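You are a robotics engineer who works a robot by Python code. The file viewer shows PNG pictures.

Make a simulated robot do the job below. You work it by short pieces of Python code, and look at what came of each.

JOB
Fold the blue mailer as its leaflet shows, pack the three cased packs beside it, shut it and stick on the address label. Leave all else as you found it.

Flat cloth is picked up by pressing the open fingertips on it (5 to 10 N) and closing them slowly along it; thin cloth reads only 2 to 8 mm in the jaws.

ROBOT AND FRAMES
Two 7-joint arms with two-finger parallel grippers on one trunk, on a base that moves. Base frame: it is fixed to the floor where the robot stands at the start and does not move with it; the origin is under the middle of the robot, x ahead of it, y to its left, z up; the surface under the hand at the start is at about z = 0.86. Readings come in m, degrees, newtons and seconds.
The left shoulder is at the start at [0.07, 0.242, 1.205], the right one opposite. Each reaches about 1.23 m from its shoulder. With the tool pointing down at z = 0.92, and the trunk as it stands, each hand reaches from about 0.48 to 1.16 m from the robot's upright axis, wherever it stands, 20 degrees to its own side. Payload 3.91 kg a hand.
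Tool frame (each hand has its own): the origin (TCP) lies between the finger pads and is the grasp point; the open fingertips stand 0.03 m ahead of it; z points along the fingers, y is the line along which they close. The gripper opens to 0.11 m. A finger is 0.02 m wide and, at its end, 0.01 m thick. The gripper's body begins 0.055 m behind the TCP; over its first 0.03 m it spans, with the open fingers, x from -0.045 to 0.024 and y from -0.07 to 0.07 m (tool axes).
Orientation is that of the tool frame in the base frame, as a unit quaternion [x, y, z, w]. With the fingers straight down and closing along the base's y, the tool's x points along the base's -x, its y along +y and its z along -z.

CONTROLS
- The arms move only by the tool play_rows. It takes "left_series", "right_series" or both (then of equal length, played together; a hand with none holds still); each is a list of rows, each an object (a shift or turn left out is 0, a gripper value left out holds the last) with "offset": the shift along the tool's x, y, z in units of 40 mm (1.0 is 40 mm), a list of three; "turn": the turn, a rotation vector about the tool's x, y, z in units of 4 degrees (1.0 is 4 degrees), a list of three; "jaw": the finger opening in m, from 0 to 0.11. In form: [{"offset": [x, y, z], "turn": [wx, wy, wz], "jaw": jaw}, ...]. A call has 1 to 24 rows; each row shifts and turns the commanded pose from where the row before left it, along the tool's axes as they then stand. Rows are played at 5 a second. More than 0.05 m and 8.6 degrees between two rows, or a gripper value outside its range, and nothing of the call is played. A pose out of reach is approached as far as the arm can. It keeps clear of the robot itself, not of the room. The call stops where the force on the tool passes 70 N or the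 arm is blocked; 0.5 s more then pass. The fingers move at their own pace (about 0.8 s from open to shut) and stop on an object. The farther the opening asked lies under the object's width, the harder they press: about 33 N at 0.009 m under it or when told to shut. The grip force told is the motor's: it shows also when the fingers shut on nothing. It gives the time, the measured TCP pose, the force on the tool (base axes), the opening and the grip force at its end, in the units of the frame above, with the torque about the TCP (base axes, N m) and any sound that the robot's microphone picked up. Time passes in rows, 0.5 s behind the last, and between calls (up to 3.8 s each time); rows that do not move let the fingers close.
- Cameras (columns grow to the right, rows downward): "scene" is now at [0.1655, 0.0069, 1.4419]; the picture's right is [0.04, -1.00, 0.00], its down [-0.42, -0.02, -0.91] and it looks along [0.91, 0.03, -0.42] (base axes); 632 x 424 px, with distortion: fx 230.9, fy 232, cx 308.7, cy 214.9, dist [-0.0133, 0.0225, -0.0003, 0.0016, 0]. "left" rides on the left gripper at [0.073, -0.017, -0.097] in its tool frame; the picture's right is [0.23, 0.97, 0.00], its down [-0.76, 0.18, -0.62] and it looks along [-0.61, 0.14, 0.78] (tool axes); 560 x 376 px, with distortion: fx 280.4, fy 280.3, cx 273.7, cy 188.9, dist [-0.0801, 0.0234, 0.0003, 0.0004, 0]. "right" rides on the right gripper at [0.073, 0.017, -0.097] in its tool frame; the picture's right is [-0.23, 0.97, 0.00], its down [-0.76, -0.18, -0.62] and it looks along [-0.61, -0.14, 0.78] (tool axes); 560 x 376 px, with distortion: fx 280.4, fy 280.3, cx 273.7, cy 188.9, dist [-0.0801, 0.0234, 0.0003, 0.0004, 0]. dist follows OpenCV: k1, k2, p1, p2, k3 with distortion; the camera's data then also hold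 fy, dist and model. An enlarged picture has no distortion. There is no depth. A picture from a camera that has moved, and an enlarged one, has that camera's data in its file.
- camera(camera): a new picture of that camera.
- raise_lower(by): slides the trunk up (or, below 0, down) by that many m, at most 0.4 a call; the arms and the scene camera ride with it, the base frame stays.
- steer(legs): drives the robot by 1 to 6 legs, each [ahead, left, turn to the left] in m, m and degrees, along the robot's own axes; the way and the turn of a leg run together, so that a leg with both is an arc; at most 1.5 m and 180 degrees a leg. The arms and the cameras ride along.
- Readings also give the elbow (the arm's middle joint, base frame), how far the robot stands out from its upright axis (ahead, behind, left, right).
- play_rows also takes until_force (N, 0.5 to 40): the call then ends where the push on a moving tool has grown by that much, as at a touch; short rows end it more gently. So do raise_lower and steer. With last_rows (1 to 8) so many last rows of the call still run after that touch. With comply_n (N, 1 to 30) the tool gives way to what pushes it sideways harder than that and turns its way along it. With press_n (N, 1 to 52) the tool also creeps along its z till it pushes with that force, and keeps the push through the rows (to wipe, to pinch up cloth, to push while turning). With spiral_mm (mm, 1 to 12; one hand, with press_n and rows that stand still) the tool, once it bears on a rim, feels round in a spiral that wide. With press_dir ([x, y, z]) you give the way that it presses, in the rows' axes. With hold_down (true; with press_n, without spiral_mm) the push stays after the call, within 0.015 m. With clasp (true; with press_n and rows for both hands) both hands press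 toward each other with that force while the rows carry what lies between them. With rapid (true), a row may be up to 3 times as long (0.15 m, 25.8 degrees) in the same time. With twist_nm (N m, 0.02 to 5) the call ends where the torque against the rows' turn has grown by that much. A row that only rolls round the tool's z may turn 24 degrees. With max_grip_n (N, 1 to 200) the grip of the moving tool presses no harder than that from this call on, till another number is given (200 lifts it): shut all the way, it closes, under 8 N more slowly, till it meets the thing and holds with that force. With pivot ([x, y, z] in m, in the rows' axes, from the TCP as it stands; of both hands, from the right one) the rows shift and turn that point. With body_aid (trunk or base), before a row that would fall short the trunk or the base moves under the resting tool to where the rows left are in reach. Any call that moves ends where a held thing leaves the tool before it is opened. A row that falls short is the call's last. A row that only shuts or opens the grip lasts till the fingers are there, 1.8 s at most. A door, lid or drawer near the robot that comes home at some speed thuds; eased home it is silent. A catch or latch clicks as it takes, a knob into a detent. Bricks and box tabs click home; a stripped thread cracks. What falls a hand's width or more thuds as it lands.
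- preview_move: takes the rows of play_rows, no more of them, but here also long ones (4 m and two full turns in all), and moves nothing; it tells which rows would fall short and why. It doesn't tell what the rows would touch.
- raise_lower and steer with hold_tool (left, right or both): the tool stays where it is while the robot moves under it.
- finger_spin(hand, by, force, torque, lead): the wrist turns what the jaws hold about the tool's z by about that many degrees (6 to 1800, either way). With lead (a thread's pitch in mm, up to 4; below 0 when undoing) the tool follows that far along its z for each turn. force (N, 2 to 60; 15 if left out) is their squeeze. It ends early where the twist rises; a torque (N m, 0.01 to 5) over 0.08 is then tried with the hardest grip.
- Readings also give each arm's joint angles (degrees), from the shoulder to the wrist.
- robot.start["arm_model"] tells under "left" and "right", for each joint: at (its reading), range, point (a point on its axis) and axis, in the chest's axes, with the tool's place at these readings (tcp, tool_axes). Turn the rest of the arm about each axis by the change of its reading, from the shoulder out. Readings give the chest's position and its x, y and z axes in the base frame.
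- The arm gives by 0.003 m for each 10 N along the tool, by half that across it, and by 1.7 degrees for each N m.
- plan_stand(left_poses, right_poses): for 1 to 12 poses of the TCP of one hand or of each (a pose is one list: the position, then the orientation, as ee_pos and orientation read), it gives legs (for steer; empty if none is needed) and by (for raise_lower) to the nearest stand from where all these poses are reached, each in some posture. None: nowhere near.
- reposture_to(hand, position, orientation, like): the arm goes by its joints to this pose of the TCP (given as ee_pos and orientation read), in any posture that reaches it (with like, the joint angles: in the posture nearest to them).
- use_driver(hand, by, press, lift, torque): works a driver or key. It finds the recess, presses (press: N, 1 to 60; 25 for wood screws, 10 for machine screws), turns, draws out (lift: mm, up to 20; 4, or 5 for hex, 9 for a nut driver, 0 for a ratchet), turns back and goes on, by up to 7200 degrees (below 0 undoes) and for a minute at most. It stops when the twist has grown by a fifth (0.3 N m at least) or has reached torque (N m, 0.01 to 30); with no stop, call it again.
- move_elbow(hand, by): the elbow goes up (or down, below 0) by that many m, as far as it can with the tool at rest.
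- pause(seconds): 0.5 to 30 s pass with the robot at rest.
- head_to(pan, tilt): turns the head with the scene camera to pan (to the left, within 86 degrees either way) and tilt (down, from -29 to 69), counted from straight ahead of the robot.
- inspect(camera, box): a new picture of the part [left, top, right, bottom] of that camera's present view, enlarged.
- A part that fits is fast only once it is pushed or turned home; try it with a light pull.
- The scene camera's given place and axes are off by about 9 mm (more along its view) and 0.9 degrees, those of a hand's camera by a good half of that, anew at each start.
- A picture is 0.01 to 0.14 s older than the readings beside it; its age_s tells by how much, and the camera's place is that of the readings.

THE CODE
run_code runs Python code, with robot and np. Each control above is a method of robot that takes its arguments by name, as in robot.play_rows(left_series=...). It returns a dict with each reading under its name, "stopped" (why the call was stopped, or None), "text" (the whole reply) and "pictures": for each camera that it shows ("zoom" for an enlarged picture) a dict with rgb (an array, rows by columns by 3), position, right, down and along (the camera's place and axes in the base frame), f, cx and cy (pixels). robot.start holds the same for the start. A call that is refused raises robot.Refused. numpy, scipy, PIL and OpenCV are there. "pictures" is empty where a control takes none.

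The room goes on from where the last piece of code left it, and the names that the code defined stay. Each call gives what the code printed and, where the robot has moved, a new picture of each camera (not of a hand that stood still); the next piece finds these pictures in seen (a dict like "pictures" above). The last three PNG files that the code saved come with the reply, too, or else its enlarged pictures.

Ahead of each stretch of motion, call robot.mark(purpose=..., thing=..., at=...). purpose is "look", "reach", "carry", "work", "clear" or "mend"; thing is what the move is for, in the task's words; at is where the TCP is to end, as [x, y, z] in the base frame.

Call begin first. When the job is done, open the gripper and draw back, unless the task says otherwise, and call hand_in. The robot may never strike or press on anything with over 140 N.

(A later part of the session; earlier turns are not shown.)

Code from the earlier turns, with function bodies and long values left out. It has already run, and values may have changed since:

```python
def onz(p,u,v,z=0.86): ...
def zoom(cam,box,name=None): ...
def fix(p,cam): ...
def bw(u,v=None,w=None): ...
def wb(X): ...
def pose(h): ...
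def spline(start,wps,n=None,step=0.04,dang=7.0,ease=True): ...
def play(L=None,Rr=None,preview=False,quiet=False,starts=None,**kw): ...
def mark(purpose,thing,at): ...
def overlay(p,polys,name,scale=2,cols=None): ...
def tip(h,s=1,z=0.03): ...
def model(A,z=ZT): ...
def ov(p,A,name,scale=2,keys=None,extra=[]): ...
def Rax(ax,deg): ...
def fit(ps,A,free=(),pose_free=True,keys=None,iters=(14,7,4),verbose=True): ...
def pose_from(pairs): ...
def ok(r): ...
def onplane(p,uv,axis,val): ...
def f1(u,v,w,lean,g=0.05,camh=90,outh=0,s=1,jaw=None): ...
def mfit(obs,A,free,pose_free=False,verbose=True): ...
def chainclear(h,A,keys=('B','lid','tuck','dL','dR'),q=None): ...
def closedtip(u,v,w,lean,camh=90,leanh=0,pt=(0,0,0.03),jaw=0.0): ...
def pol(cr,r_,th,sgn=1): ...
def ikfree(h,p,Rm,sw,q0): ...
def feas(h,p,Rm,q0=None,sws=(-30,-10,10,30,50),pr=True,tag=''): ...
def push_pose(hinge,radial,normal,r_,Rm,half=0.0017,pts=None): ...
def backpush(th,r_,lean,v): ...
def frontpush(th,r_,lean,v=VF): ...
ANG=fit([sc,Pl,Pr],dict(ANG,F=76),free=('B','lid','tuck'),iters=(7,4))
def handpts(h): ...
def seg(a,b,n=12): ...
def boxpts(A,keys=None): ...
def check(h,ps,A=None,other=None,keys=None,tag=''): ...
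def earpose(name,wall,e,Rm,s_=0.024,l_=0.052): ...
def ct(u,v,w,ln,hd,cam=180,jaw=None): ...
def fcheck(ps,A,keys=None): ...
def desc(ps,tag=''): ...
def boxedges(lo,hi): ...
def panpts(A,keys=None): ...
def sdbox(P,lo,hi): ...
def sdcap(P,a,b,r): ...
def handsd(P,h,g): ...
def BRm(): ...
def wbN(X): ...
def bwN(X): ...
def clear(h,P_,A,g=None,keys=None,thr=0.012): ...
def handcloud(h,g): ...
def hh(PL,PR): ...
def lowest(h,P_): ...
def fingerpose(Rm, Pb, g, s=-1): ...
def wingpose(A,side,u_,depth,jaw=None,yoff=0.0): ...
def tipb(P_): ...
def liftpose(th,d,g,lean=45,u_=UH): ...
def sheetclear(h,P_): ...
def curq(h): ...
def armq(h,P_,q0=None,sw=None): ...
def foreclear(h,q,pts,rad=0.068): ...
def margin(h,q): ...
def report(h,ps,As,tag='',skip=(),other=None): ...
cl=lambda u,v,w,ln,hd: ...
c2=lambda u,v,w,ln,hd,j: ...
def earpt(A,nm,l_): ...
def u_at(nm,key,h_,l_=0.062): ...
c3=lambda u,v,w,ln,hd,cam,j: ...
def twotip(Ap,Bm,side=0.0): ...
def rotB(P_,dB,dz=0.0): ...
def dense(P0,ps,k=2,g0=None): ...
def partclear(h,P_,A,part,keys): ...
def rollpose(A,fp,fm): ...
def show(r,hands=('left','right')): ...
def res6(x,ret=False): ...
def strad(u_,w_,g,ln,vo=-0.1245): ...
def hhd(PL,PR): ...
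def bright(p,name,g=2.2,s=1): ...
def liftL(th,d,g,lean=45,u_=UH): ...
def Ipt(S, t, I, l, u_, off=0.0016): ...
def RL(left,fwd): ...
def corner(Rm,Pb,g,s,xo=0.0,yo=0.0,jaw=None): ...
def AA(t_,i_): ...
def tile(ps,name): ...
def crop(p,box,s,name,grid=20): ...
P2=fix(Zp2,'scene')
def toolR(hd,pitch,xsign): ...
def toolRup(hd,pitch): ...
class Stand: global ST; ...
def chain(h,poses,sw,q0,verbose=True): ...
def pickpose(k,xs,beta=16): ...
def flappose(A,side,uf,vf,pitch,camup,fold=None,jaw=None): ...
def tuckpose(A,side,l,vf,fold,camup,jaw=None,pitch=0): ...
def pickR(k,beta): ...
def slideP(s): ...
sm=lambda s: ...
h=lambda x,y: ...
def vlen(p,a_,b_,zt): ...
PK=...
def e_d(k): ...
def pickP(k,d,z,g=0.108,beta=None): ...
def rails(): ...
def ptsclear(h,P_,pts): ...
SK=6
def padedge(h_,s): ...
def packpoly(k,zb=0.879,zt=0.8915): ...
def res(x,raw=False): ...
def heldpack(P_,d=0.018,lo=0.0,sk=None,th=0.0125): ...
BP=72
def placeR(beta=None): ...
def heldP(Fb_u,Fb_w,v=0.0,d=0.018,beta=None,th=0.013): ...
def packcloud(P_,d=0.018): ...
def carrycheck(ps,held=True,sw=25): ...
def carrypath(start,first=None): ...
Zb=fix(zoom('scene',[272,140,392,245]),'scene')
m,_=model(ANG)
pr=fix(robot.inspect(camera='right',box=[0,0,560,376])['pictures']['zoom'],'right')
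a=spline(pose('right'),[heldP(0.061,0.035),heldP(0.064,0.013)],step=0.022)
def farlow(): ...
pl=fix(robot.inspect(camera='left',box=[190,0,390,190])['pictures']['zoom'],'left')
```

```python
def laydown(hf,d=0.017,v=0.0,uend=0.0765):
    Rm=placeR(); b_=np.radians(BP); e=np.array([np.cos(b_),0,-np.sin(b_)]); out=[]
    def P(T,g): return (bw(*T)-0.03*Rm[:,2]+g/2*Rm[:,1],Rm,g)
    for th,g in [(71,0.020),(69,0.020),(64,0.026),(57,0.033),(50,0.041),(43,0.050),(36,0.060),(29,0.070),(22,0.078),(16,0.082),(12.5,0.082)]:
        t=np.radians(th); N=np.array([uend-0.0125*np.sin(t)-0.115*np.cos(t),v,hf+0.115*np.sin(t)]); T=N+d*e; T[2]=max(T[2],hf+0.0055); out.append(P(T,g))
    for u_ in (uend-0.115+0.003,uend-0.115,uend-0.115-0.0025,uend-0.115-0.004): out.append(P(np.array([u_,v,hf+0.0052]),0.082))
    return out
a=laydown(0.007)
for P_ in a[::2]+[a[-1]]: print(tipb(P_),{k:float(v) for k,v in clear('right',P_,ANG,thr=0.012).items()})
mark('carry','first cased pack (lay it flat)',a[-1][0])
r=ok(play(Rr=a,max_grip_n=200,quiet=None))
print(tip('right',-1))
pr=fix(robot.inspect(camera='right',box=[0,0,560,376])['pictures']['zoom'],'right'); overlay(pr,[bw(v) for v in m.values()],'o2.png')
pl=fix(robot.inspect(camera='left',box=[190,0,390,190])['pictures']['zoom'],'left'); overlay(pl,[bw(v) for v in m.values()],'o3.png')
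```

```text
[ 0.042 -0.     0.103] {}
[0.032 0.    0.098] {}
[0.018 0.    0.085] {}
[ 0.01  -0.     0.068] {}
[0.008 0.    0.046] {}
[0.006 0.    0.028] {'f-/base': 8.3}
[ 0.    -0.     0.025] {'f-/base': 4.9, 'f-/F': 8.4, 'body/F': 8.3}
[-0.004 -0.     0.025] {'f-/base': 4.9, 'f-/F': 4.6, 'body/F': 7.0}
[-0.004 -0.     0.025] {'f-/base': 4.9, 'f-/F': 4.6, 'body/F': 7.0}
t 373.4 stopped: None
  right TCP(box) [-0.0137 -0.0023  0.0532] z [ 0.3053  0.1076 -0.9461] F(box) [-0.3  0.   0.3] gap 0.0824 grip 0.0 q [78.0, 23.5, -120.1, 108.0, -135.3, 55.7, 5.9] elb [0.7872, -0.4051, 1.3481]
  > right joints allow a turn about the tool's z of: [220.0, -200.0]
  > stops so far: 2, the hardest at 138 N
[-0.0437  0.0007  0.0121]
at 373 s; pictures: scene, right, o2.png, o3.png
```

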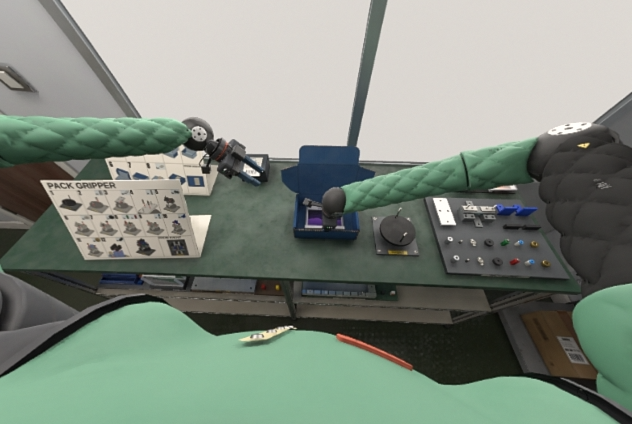

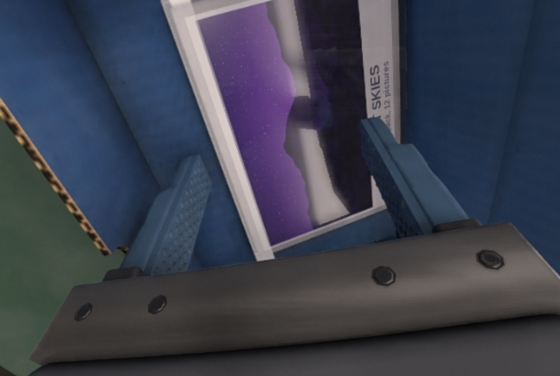

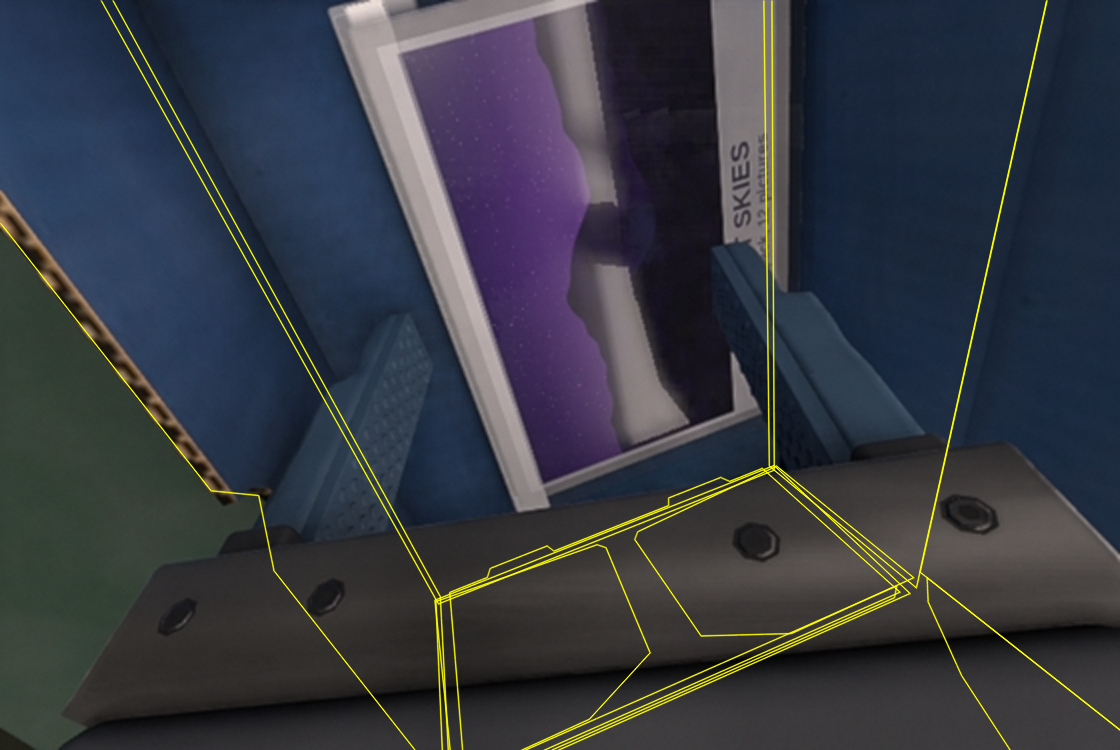

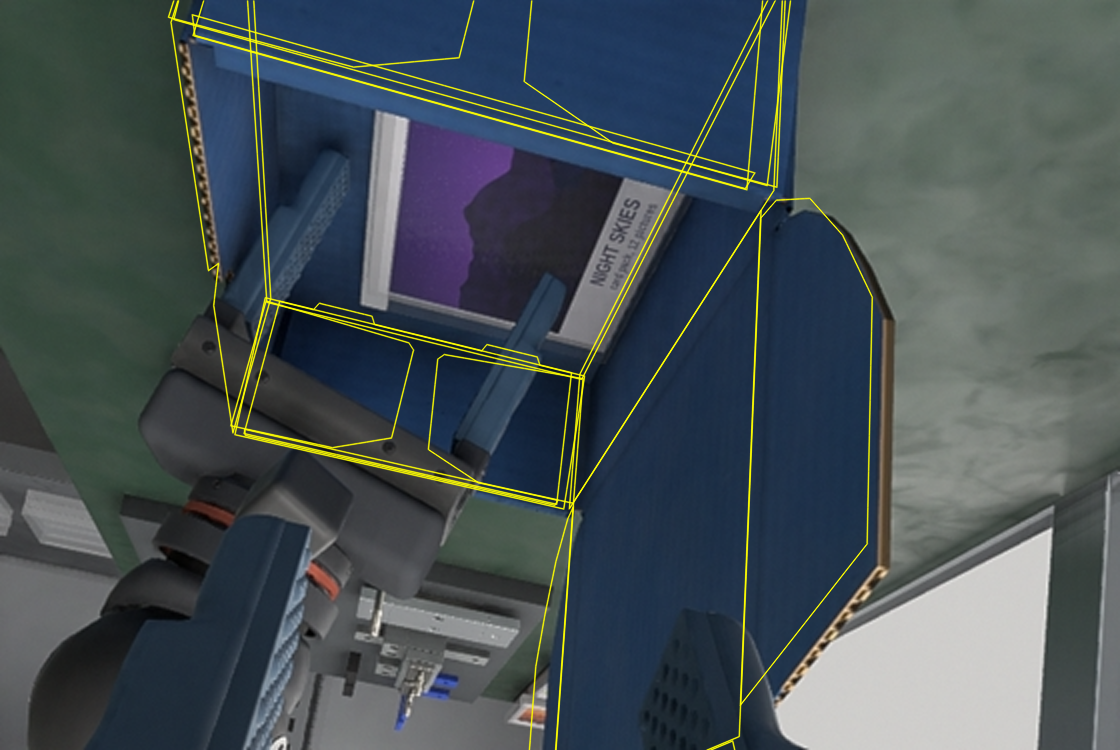

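```python
for k,(bl,fl) in enumerate([((17.5,106.7),(63.5,254.5)),((200.2,109.5),(255.7,258.2)),((379,116.5),(460.7,267))]):
    A_,B_=onz(P2,*bl,0.894),onz(P2,*fl,0.894); mid=(A_+B_)[:2]/2; ang=np.degrees(np.arctan2(*(A_-B_)[1::-1])); print(k,np.round(mid,4),round(ang,2))
    if k==0: off=PK[0]['L']-mid+0.002*e_d(0)[:2]
    else: PK[k]=dict(L=mid+off,a=ang)
print(PK)
def backpath(k):
    p_,R_=pose('right')
    W=[(p_+np.array([0.002,0,0.075]),R_,0.082),(bw(-0.025,-0.06,0.19),R_@Rax([0,0,1],0),0.108),(np.array([0.92,-0.26,1.10]),toolR(-22,55,1)@Rax([0,1,0],SK),0.108),(np.array([1.12,PK[k]['L'][1]+0.04,1.04]),toolR(-60,32,1)@Rax([0,1,0],SK),0.108),pickP(k,-0.02,0.902)]
    return spline((p_,R_),W,step=0.046,dang=8)
a=backpath(1); print(len(a)); carrycheck(a,held=False)
pv=play(Rr=a,preview=True)
```

```text
0 [ 1.1811 -0.3259] 7.75
1 [ 1.2026 -0.4686] 5.92
2 [ 1.2194 -0.6127] 8.57
[{'L': array([ 1.1803, -0.3262]), 'a': 7.6}, {'L': array([ 1.2021, -0.471 ]), 'a': np.float64(5.922936554023808)}, {'L': array([ 1.2189, -0.6151]), 'a': np.float64(8.573771120189281)}]
22
[0.857 0.058 0.938] low 33 {'f-': 14} {} fore 102 hh 131 dep 0.283 18
[0.857 0.058 0.979] low 74 {} {} fore 113 hh 122 dep 0.284 19
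[0.856 0.046 1.016] low 106 {} {} fore 129 hh 134 dep 0.293 20
[0.853 0.009 1.045] low 136 {} {} fore 147 hh 174 dep 0.285 20
[ 0.854 -0.025  1.059] low 149 {} {} fore 162 hh 209 dep 0.281 20
[ 0.859 -0.065  1.071] low 158 {} {} fore 176 hh 247 dep 0.282 19
[ 0.868 -0.107  1.081] low 166 {} {} fore 191 hh 288 dep 0.285 18
[ 0.879 -0.151  1.09 ] low 172 {} {} fore 205 hh 330 dep 0.29 17
[ 0.893 -0.193  1.096] low 177 {} {} fore 219 hh 371 dep 0.297 16
[ 0.908 -0.233  1.099] low 178 {} {} fore 229 hh 409 dep 0.305 16
[ 0.923 -0.267  1.1  ] low 177 {} {} fore 230 hh 441 dep 0.313 15
[ 0.946 -0.3    1.097] low 173 {} {} fore 222 hh 470 dep 0.328 16
[ 0.978 -0.335  1.09 ] low 164 {} {} fore 209 hh 501 dep 0.35 16
[ 1.013 -0.368  1.081] low 153 {} {} fore 195 hh 508 dep 0.376 15
[ 1.05  -0.397  1.069] low 140 {} {} fore 182 hh 515 dep 0.404 14
[ 1.085 -0.418  1.056] low 127 {} {} fore 171 hh 516 dep 0.44 13
[ 1.114 -0.43   1.043] low 113 {} {} fore 160 hh 511 dep 0.475 13
[ 1.137 -0.433  1.029] low 98 {} {} fore 147 hh 500 dep 0.507 13
[ 1.158 -0.435  1.011] low 80 {} {} fore 142 hh 494 dep 0.538 14
[ 1.176 -0.437  0.99 ] low 59 {} {} fore 148 hh 497 dep 0.566 14
[ 1.189 -0.438  0.972] low 41 {} {} fore 149 hh 503 dep 0.588 14
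[ 1.195 -0.438  0.962] low 32 {} {} fore 146 hh 509 dep 0.598 15
preview 22 every row is in reach
at 373 s; pictures: scene
```

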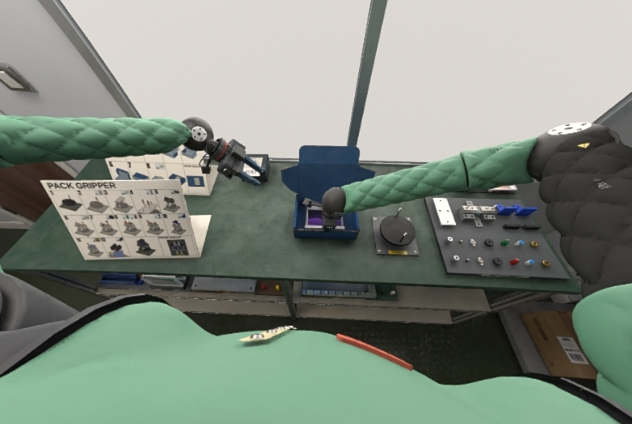

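```python
mark('reach','second cased pack',pickP(1,0.018,0.877)[0])
r=ok(play(Rr=a,quiet=None))
print(padedge('right',-1))
Zb=fix(zoom('scene',[262,135,402,250]),'scene')
A2=fit([Zb],ANG,free=('B','F'),keys=['lid','tuck','dL','dR','SR','SL','F']); ANG.update(A2); ov(Zb,ANG,'o1.png')
pr=fix(robot.inspect(camera='right',box=[80,0,360,280])['pictures']['zoom'],'right')
overlay(pr,packpoly(1,0.8837,0.8962)+packpoly(2,0.8837,0.8962),'o2.png')
```

```text
t 378.5 stopped: None
  right TCP(box) [ 0.2531 -0.5423  0.1013] z [ 0.0672 -0.9605 -0.2699] F(box) [-0.2  0.2  0.1] gap 0.1085 grip 0.0 q [73.4, 25.0, -117.6, 52.1, -148.5, 92.7, 41.4] elb [0.7715, -0.4199, 1.312]
  > right joints allow a turn about the tool's z of: [130.0, -220.0]
  > stops so far: 2, the hardest at 138 N
[ 1.1999 -0.4526  0.901 ]
fit n [203] med mm 0.58 {'c': array([0.8723, 0.0626]), 'a': np.float64(8.351037387557588), 'z': 0.86} {'B': 85.8, 'F': 84.0}
at 379 s; pictures: scene, right, o1.png, o2.png
```

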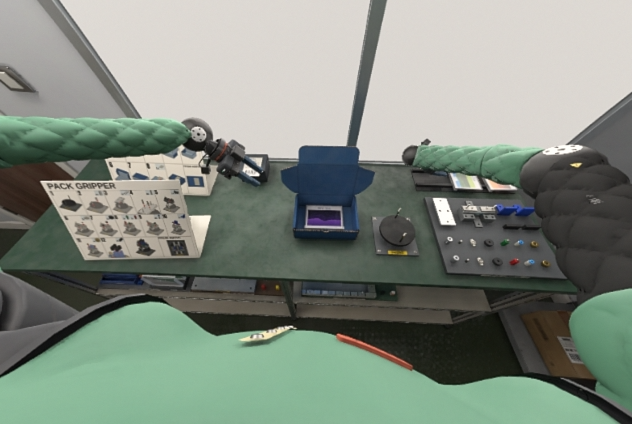

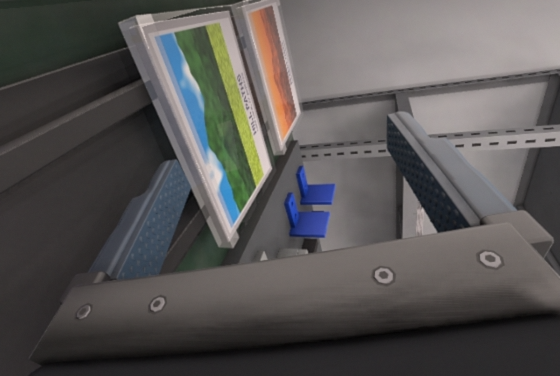

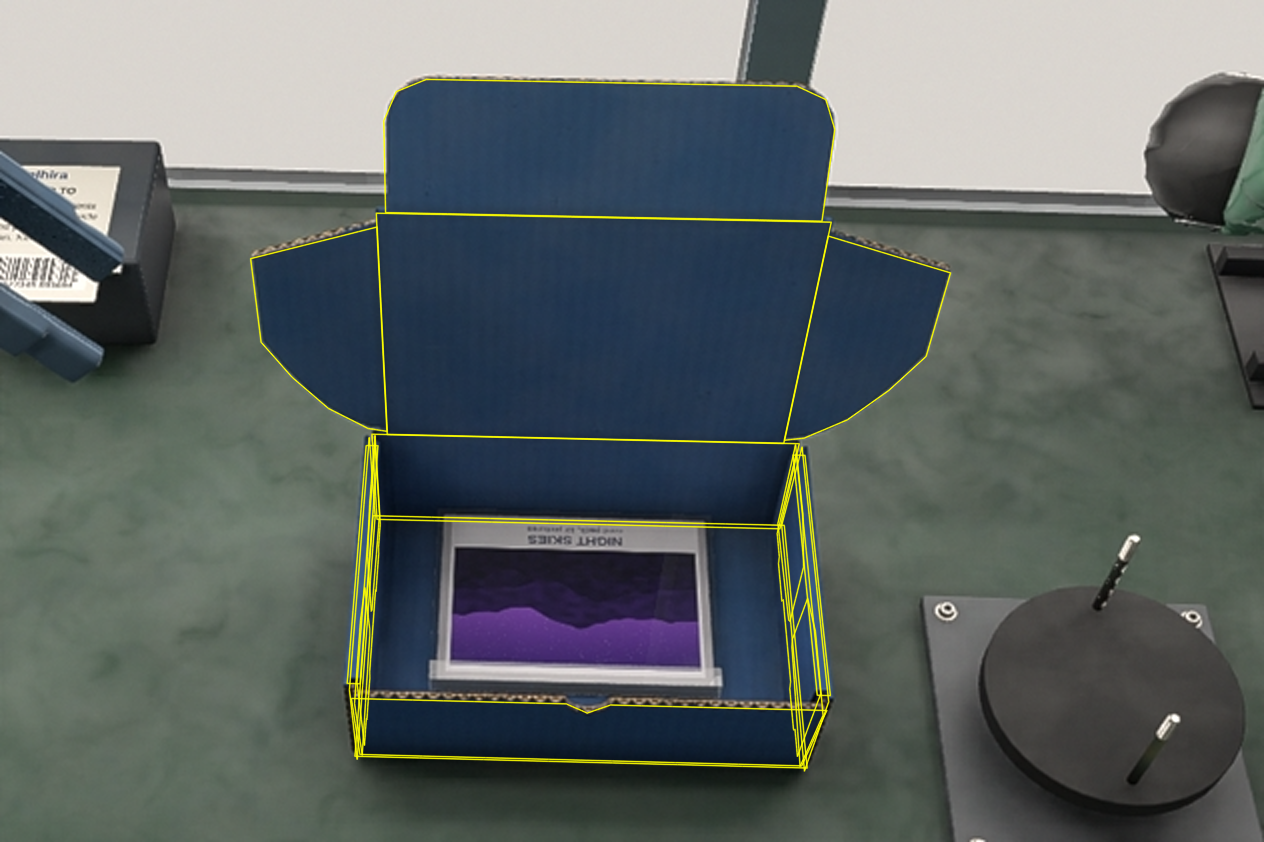

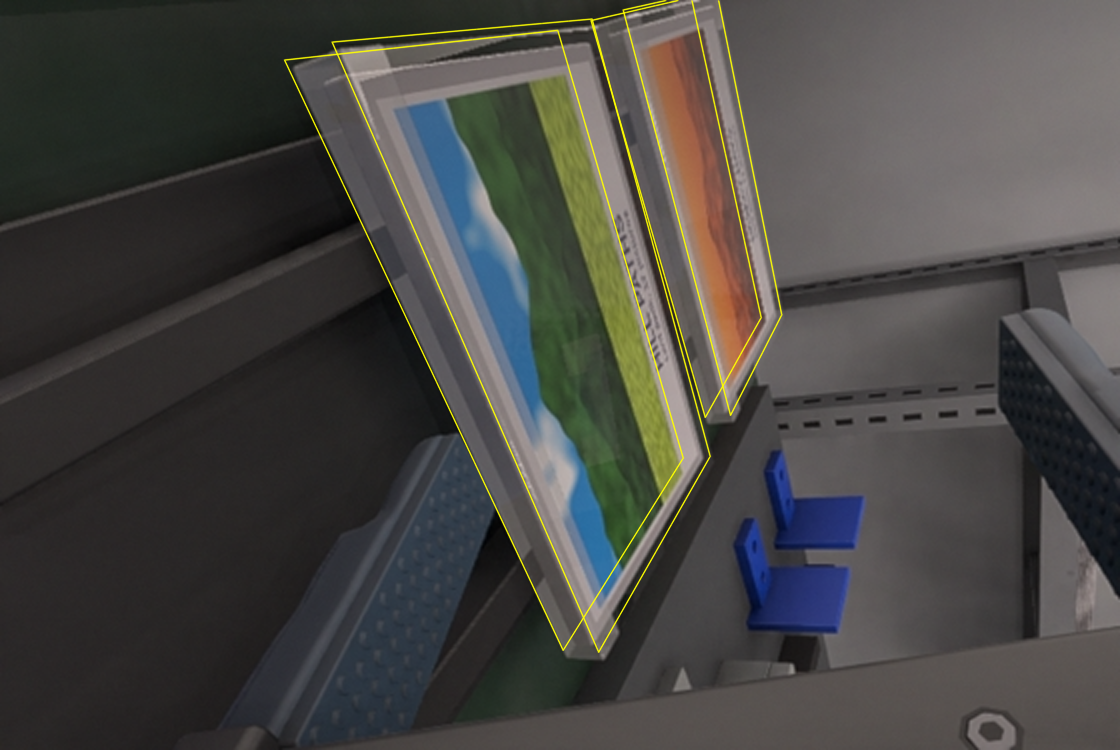

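```python
ANG.update(F=86)
a=[pickP(1,-0.013,0.893),pickP(1,-0.007,0.884),pickP(1,-0.003,0.879),pickP(1,0.002,0.8775),pickP(1,0.008,0.8773),pickP(1,0.014,0.8773),pickP(1,0.0185,0.8773)]
r=play(Rr=a,until_force=6,quiet=None)
pe=padedge('right',-1); print(pe)
Zc=fix(zoom('right',[110,90,290,260]),'right'); bright(Zc,'c1.png',2.2,2)
```

```text
t 380.8 stopped: None
  right TCP(box) [ 0.2457 -0.5791  0.078 ] z [ 0.0615 -0.958  -0.2801] F(box) [ 0.5  0.7 -1. ] gap 0.1085 grip 0.3 q [71.4, 24.8, -117.6, 46.8, -148.7, 87.9, 40.6] elb [0.7657, -0.4203, 1.2986]
  > right joints allow a turn about the tool's z of: [130.0, -210.0]
  > stops so far: 2, the hardest at 138 N
[ 1.2038 -0.4876  0.8775]
at 381 s; pictures: scene, right, c1.png
```

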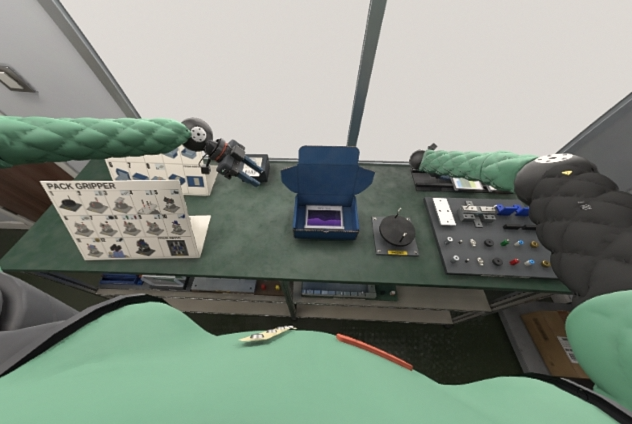

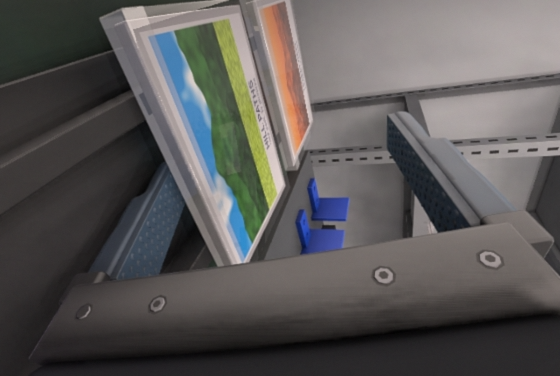

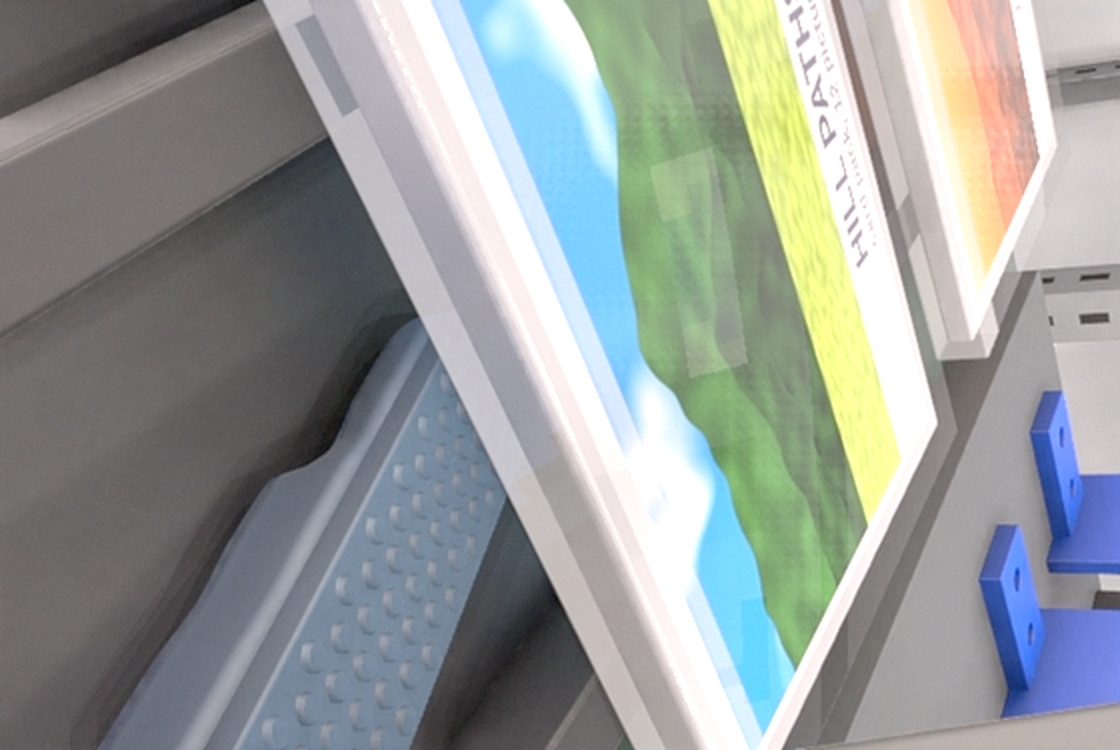

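```python
def grab(k):
    p_,R_=pose('right'); p1=p_+e_d(k)*0.003
    r=ok(play(Rr=[(p1,R_,0.108),(p1,R_,0.108),(p1,R_,0.0)],max_grip_n=24,quiet=None))
    assert 0.011<r['right_finger_gap']<0.015, r['right_finger_gap']
    p_,R_=pose('right'); up=(p_+np.array([-0.002,0,0.012]),R_,0.0)
    first=(np.array([1.12,PK[k]['L'][1]+0.02,1.06]),toolR(-58,32,1)@Rax([0,1,0],SK),0.0)
    W=[(p_+np.array([-0.012,0,0.05]),R_,0.0),first,(np.array([0.88,-0.23,1.145]),toolR(-18,61,1)@Rax([0,1,0],SK),0.0),heldP(0.005,0.125,-0.055,beta=71),heldP(0.052,0.062,0.0)]
    return [up]+spline(up[:2],W,step=0.048,dang=8.3)
a=grab(1); print(len(a)); carrycheck(a)
pr=fix(robot.inspect(camera='right',box=[0,0,560,376])['pictures']['zoom'],'right'); overlay(pr,heldpack(pose('right')),'o2.png')
pv=play(Rr=a,preview=True)
```

```text
t 384.4 stopped: None
  right TCP(box) [ 0.2448 -0.5823  0.0781] z [ 0.0637 -0.9568 -0.2838] F(box) [ 1.1 -0.4  0.6] gap 0.013 grip 14.5 q [71.3, 25.0, -117.6, 46.7, -148.7, 87.6, 40.6] elb [0.7676, -0.4173, 1.2957]
  > right joints allow a turn about the tool's z of: [130.0, -210.0]
  > stops so far: 2, the hardest at 138 N
24
[ 1.197 -0.478  0.95 ] pack-box 426 pins 356 low 47 {} {} fore 177 hh 547 dep 0.594 13
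[ 1.192 -0.478  0.974] pack-box 421 pins 353 low 71 {} {} fore 181 hh 541 dep 0.589 14
[ 1.18  -0.477  1.002] pack-box 420 pins 350 low 94 {} {} fore 182 hh 532 dep 0.571 14
[ 1.166 -0.473  1.022] pack-box 420 pins 348 low 106 {} {} fore 176 hh 527 dep 0.547 13
[ 1.151 -0.466  1.037] pack-box 412 pins 344 low 114 {} {} fore 174 hh 525 dep 0.523 13
[ 1.134 -0.458  1.051] pack-box 394 pins 338 low 121 {} {} fore 178 hh 528 dep 0.496 12
[ 1.114 -0.448  1.064] pack-box 369 pins 328 low 128 {} {} fore 188 hh 535 dep 0.469 12
[ 1.088 -0.434  1.077] pack-box 335 pins 306 low 135 {} {} fore 197 hh 536 dep 0.439 14
[ 1.056 -0.413  1.091] pack-box 296 pins 274 low 142 {} {} fore 207 hh 535 dep 0.405 16
[ 1.02  -0.389  1.105] pack-box 253 pins 236 low 149 {} {} fore 220 hh 529 dep 0.368 17
[ 0.984 -0.36   1.118] pack-box 212 pins 199 low 156 {} {} fore 236 hh 525 dep 0.331 16
[ 0.949 -0.329  1.128] pack-box 175 pins 164 low 163 {} {} fore 253 hh 503 dep 0.296 14
[ 0.918 -0.297  1.137] pack-box 145 pins 126 low 168 {} {} fore 268 hh 474 dep 0.27 13
[ 0.894 -0.264  1.143] pack-box 114 pins 89 low 170 {} {} fore 275 hh 446 dep 0.251 13
[ 0.88  -0.231  1.145] pack-box 81 pins 66 low 170 {} {} fore 272 hh 421 dep 0.241 14
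[ 0.872 -0.195  1.144] pack-box 50 pins 55 low 167 {} {} fore 259 hh 388 dep 0.237 15
[ 0.865 -0.154  1.14 ] pack-box 48 pins 49 low 161 {} {} fore 243 hh 349 dep 0.236 15
[ 0.859 -0.11   1.134] pack-box 56 pins 47 low 154 {} {} fore 226 hh 308 dep 0.238 16
[ 0.854 -0.067  1.126] pack-box 62 pins 74 low 145 {} {} fore 211 hh 268 dep 0.24 17
[ 0.852 -0.027  1.116] pack-box 60 pins 111 low 134 {} {} fore 196 hh 231 dep 0.244 19
[0.851 0.006 1.105] pack-box 47 pins 145 low 122 {} {} fore 181 hh 199 dep 0.251 22
[0.864 0.034 1.082] pack-box 27 pins 171 low 99 {} {} fore 155 hh 164 dep 0.268 22
[0.882 0.053 1.058] pack-box 28 pins 189 low 75 {} {} fore 124 hh 139 dep 0.289 22
[0.892 0.062 1.045] pack-box 20 pins 197 low 62 {} {} fore 108 hh 128 dep 0.3 22
preview 24 every row is in reach
at 384 s; pictures: scene, right, o2.png
```

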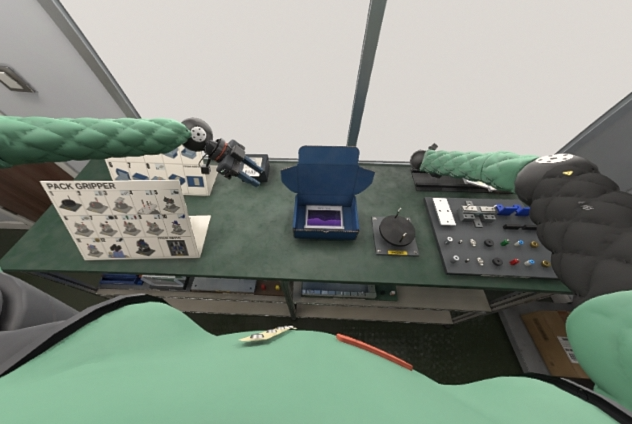

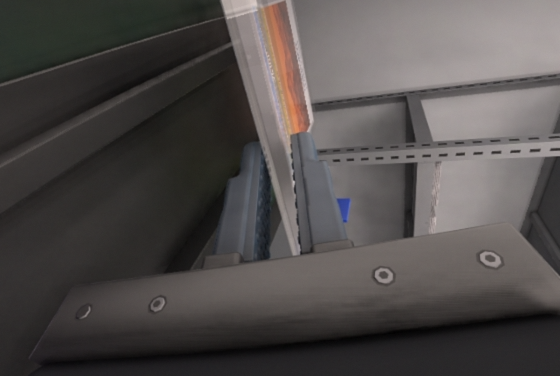

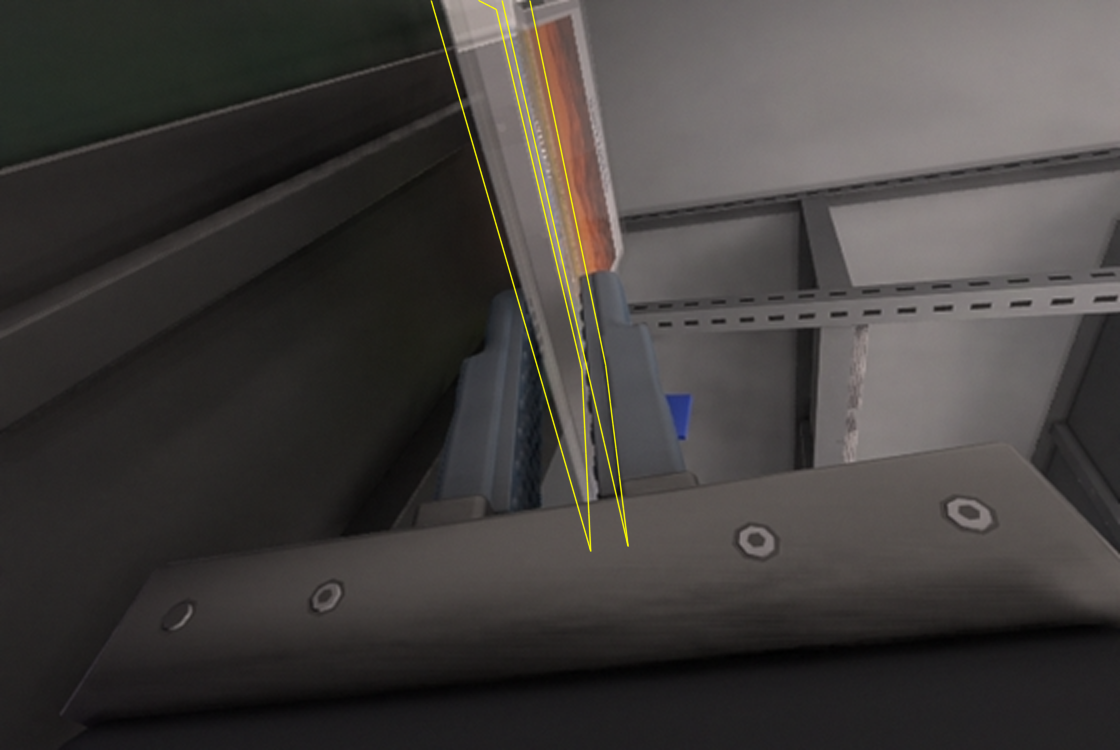

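```python
mark('carry','second cased pack',heldP(0.063,0.015)[0])
r=ok(play(Rr=a,quiet=None)); assert 0.011<r['right_finger_gap']<0.015
m,_=model(ANG)
pl0=fix(robot.inspect(camera='left',box=[190,0,390,190])['pictures']['zoom'],'left'); overlay(pl0,[bw(v) for v in m.values()]+heldpack(pose('right')),'o2.png')
r=play(Rr=[heldP(0.057,0.05),heldP(0.061,0.038),heldP(0.063,0.028)]+[heldP(0.063,w_) for w_ in (0.023,0.020,0.0175,0.015,0.0125,0.010)],until_force=4,quiet=None)
print(farlow())
pl=fix(robot.inspect(camera='left',box=[190,0,390,190])['pictures']['zoom'],'left'); overlay(pl,[bw(v) for v in m.values()]+heldpack(pose('right')),'o3.png')
```

```text
t 389.7 stopped: None
  right TCP(box) [ 0.0177 -0.0026  0.1802] z [ 0.3069  0.0965 -0.9468] F(box) [ 0.1 -0.  -0.8] gap 0.0129 grip 19.0 q [86.8, 25.6, -115.3, 112.7, -124.2, 60.0, 0.6] elb [0.7939, -0.4251, 1.4308]
  > right joints allow a turn about the tool's z of: [220.0, -190.0]
  > stops so far: 2, the hardest at 138 N
t 392.2 stopped: stopped in row 7 (right hand): the force on the tool changed by as much as was asked; the commanded pose now lies on the row's line, as far along as the tool got
  right TCP(box) [ 0.031  -0.0039  0.146 ] z [ 0.3057  0.1004 -0.9468] F(box) [-0.5 -0.1 -1.1] gap 0.0129 grip 19.3 q [84.7, 24.6, -116.3, 109.1, -125.4, 57.5, -0.3] elb [0.7952, -0.4153, 1.4123]
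  > right joints allow a turn about the tool's z of: [230.0, -190.0]
  > stops so far: 2, the hardest at 138 N
  > stopped in row 7 (right hand): the force on the tool changed by as much as was asked; the commanded pose now lies on the row's line, as far along as the tool got
  EXTRA {'stopped in row 7 (right hand)': "the force on the tool changed by as much as was asked; the commanded pose now lies on the row's line, as far along as the tool got"}
[ 0.0638 -0.0013  0.0233]
at 392 s; pictures: scene, right, o2.png, o3.png
```

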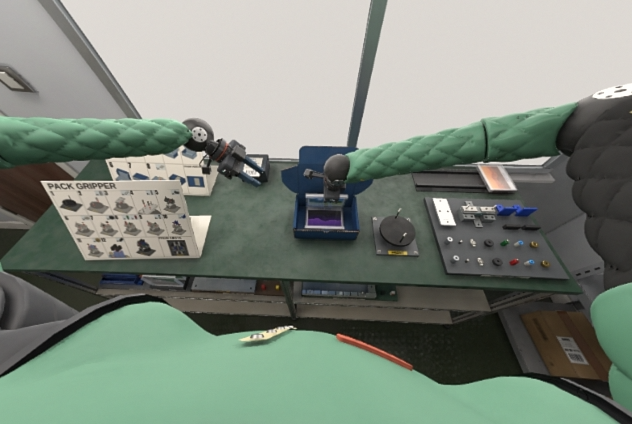

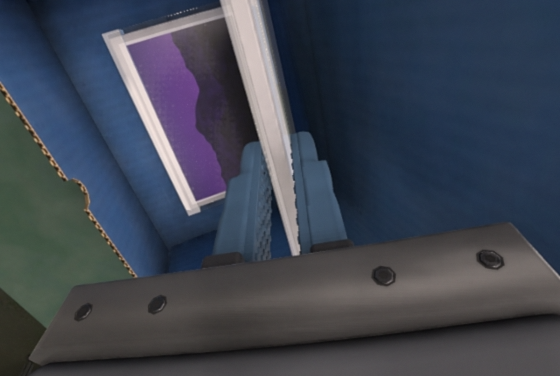

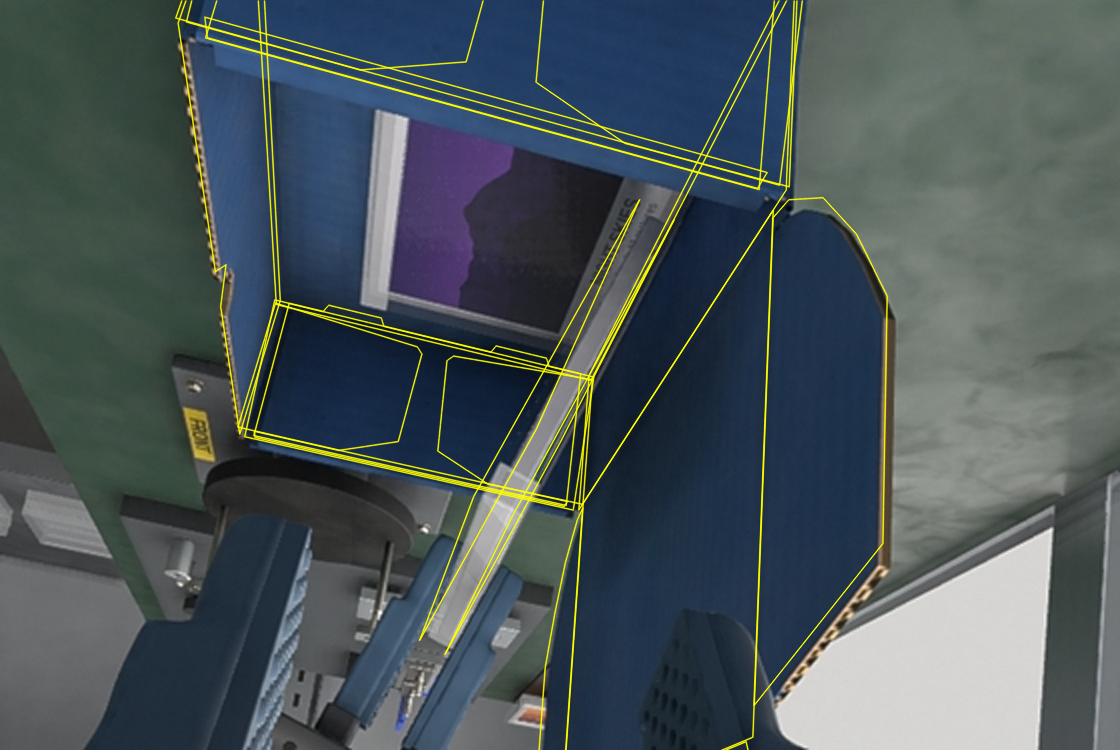

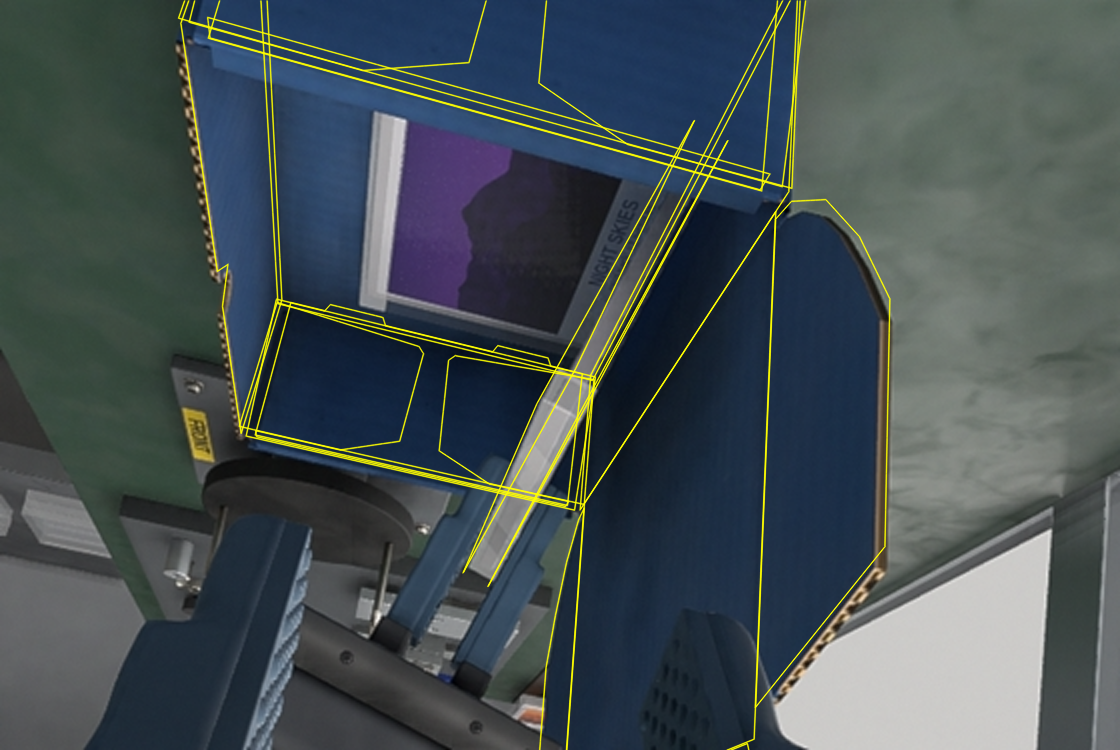

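```python
a=laydown(0.0212,uend=0.0752)
mark('carry','second cased pack (lay it flat)',a[-1][0])
r=ok(play(Rr=a,max_grip_n=200,quiet=None))
print(tip('right',-1))
pl=fix(robot.inspect(camera='left',box=[190,0,390,190])['pictures']['zoom'],'left'); overlay(pl,[bw(v) for v in m.values()],'o3.png')
a=backpath(2); print(len(a)); carrycheck(a,held=False)
pv=play(Rr=a[:24],preview=True)
```

```text
t 395.3 stopped: None
  right TCP(box) [-0.0147 -0.0018  0.0686] z [ 0.306   0.1087 -0.9458] F(box) [ 0.1 -0.5 -0.5] gap 0.0814 grip 0.0 q [78.0, 24.2, -118.7, 108.8, -134.8, 56.6, 4.9] elb [0.7842, -0.4126, 1.3544]
  > right joints allow a turn about the tool's z of: [220.0, -200.0]
  > stops so far: 2, the hardest at 138 N
[-0.0442  0.0015  0.0277]
25
[0.859 0.059 0.954] low 48 {'f-': 19} {} fore 107 hh 128 dep 0.286 19
[0.86  0.059 0.993] low 88 {} {} fore 119 hh 122 dep 0.287 20
[0.859 0.046 1.024] low 115 {} {} fore 133 hh 135 dep 0.296 20
[0.856 0.007 1.047] low 138 {} {} fore 148 hh 178 dep 0.288 20
[ 0.858 -0.029  1.06 ] low 149 {} {} fore 163 hh 213 dep 0.285 20
[ 0.863 -0.066  1.071] low 158 {} {} fore 177 hh 249 dep 0.286 19
[ 0.871 -0.106  1.081] low 166 {} {} fore 190 hh 287 dep 0.289 18
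[ 0.882 -0.145  1.089] low 172 {} {} fore 204 hh 325 dep 0.294 17
[ 0.894 -0.185  1.095] low 176 {} {} fore 217 hh 364 dep 0.3 16
[ 0.907 -0.224  1.099] low 178 {} {} fore 229 hh 401 dep 0.306 16
[ 0.92  -0.261  1.1  ] low 178 {} {} fore 234 hh 437 dep 0.312 15
[ 0.935 -0.3    1.099] low 176 {} {} fore 238 hh 472 dep 0.319 15
[ 0.952 -0.342  1.096] low 172 {} {} fore 243 hh 510 dep 0.327 15
[ 0.972 -0.385  1.092] low 166 {} {} fore 251 hh 551 dep 0.338 15
[ 0.993 -0.428  1.087] low 160 {} {} fore 261 hh 577 dep 0.351 14
[ 1.016 -0.469  1.08 ] low 152 {} {} fore 272 hh 600 dep 0.364 12
[ 1.04  -0.506  1.072] low 144 {} {} fore 283 hh 622 dep 0.379 11
[ 1.064 -0.537  1.063] low 134 {} {} fore 292 hh 638 dep 0.4 10
[ 1.088 -0.56   1.054] low 124 {} {} fore 297 hh 649 dep 0.426 10
[ 1.111 -0.573  1.044] low 113 {} {} fore 296 hh 651 dep 0.453 9
[ 1.134 -0.577  1.032] low 101 {} {} fore 286 hh 642 dep 0.483 9
[ 1.158 -0.579  1.014] low 83 {} {} fore 277 hh 634 dep 0.515 8
[ 1.182 -0.581  0.991] low 61 {} {} fore 276 hh 633 dep 0.548 8
[ 1.201 -0.582  0.972] low 42 {} {} fore 270 hh 638 dep 0.575 8
[ 1.211 -0.582  0.962] low 32 {} {} fore 262 hh 643 dep 0.588 8
preview 24 every row is in reach
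at 395 s; pictures: scene, right, o3.png
```

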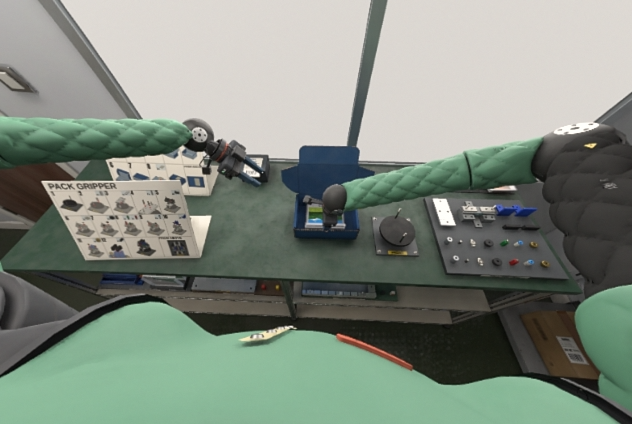

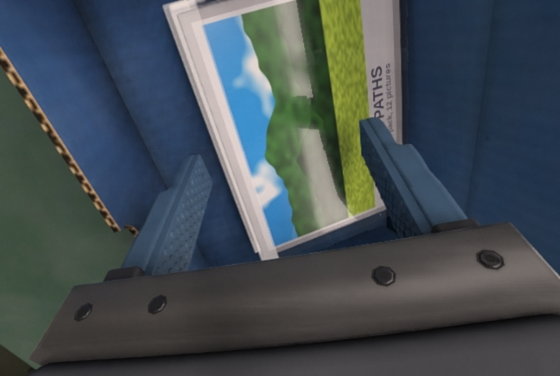

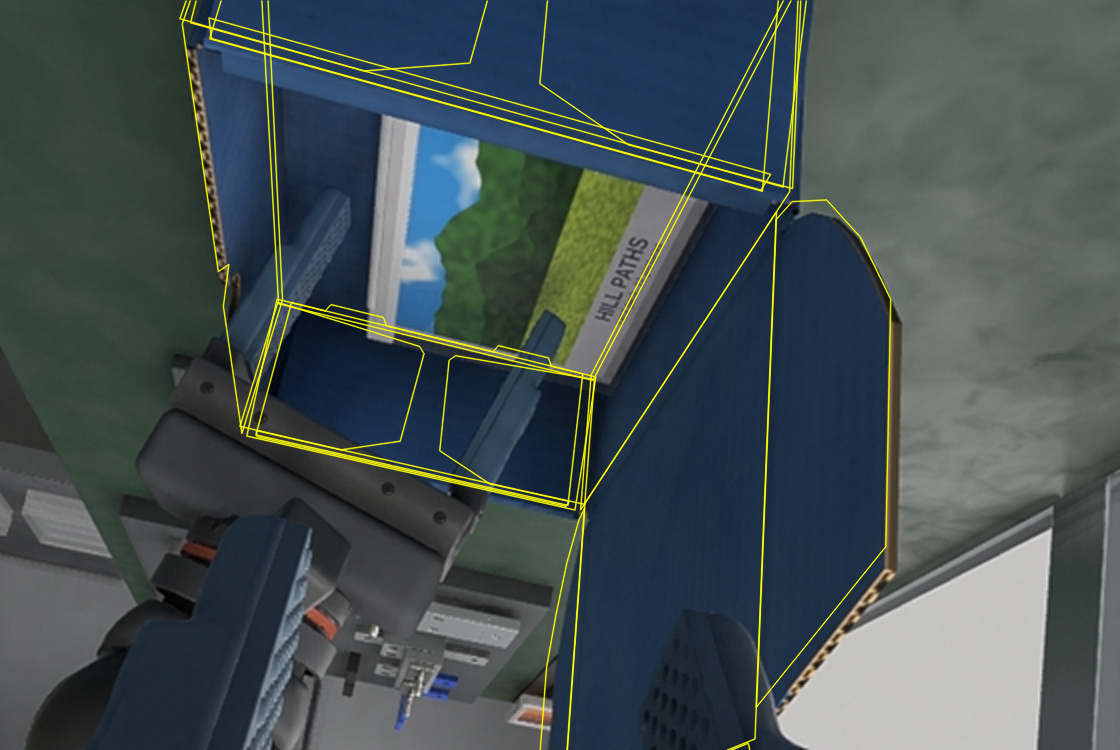

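```python
p_,R_=pose('right'); k=2
W=[(p_+np.array([0.002,0,0.065]),R_,0.082),(bw(-0.025,-0.06,0.19),R_,0.108),(np.array([0.93,-0.27,1.095]),toolR(-24,54,1)@Rax([0,1,0],SK),0.108),(np.array([1.125,PK[k]['L'][1]+0.06,1.035]),toolR(-60,31,1)@Rax([0,1,0],SK),0.108),pickP(k,-0.02,0.902)]
a=spline((p_,R_),W,step=0.0485,dang=8.4); print(len(a)); assert len(a)<=24
mark('reach','third cased pack',pickP(2,0.018,0.877)[0])
r=ok(play(Rr=a,quiet=None))
print(padedge('right',-1))
Zb=fix(zoom('scene',[262,135,402,250]),'scene')
A2=fit([Zb],ANG,free=('B',),keys=['lid','tuck','dL','dR','SR','SL','F']); ANG.update(A2); ov(Zb,ANG,'o1.png')
pr=fix(robot.inspect(camera='right',box=[80,0,360,280])['pictures']['zoom'],'right')
overlay(pr,packpoly(2,0.8837,0.8962),'o2.png')
```

```text
23
t 400.4 stopped: None
  right TCP(box) [ 0.2418 -0.687   0.101 ] z [ 0.1118 -0.9539 -0.2785] F(box) [ 0.3  0.3 -0.1] gap 0.1082 grip 0.0 q [71.8, 30.3, -116.7, 44.4, -152.6, 78.9, 37.0] elb [0.7487, -0.4645, 1.3077]
  > right joints allow a turn about the tool's z of: [140.0, -210.0]
  > stops so far: 2, the hardest at 138 N
[ 1.2165 -0.5948  0.9007]
fit n [202] med mm 0.74 {'c': array([0.8747, 0.0629]), 'a': np.float64(8.71027806949217), 'z': 0.86} {'B': 85.7}
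at 400 s; pictures: scene, right, o1.png, o2.png
```

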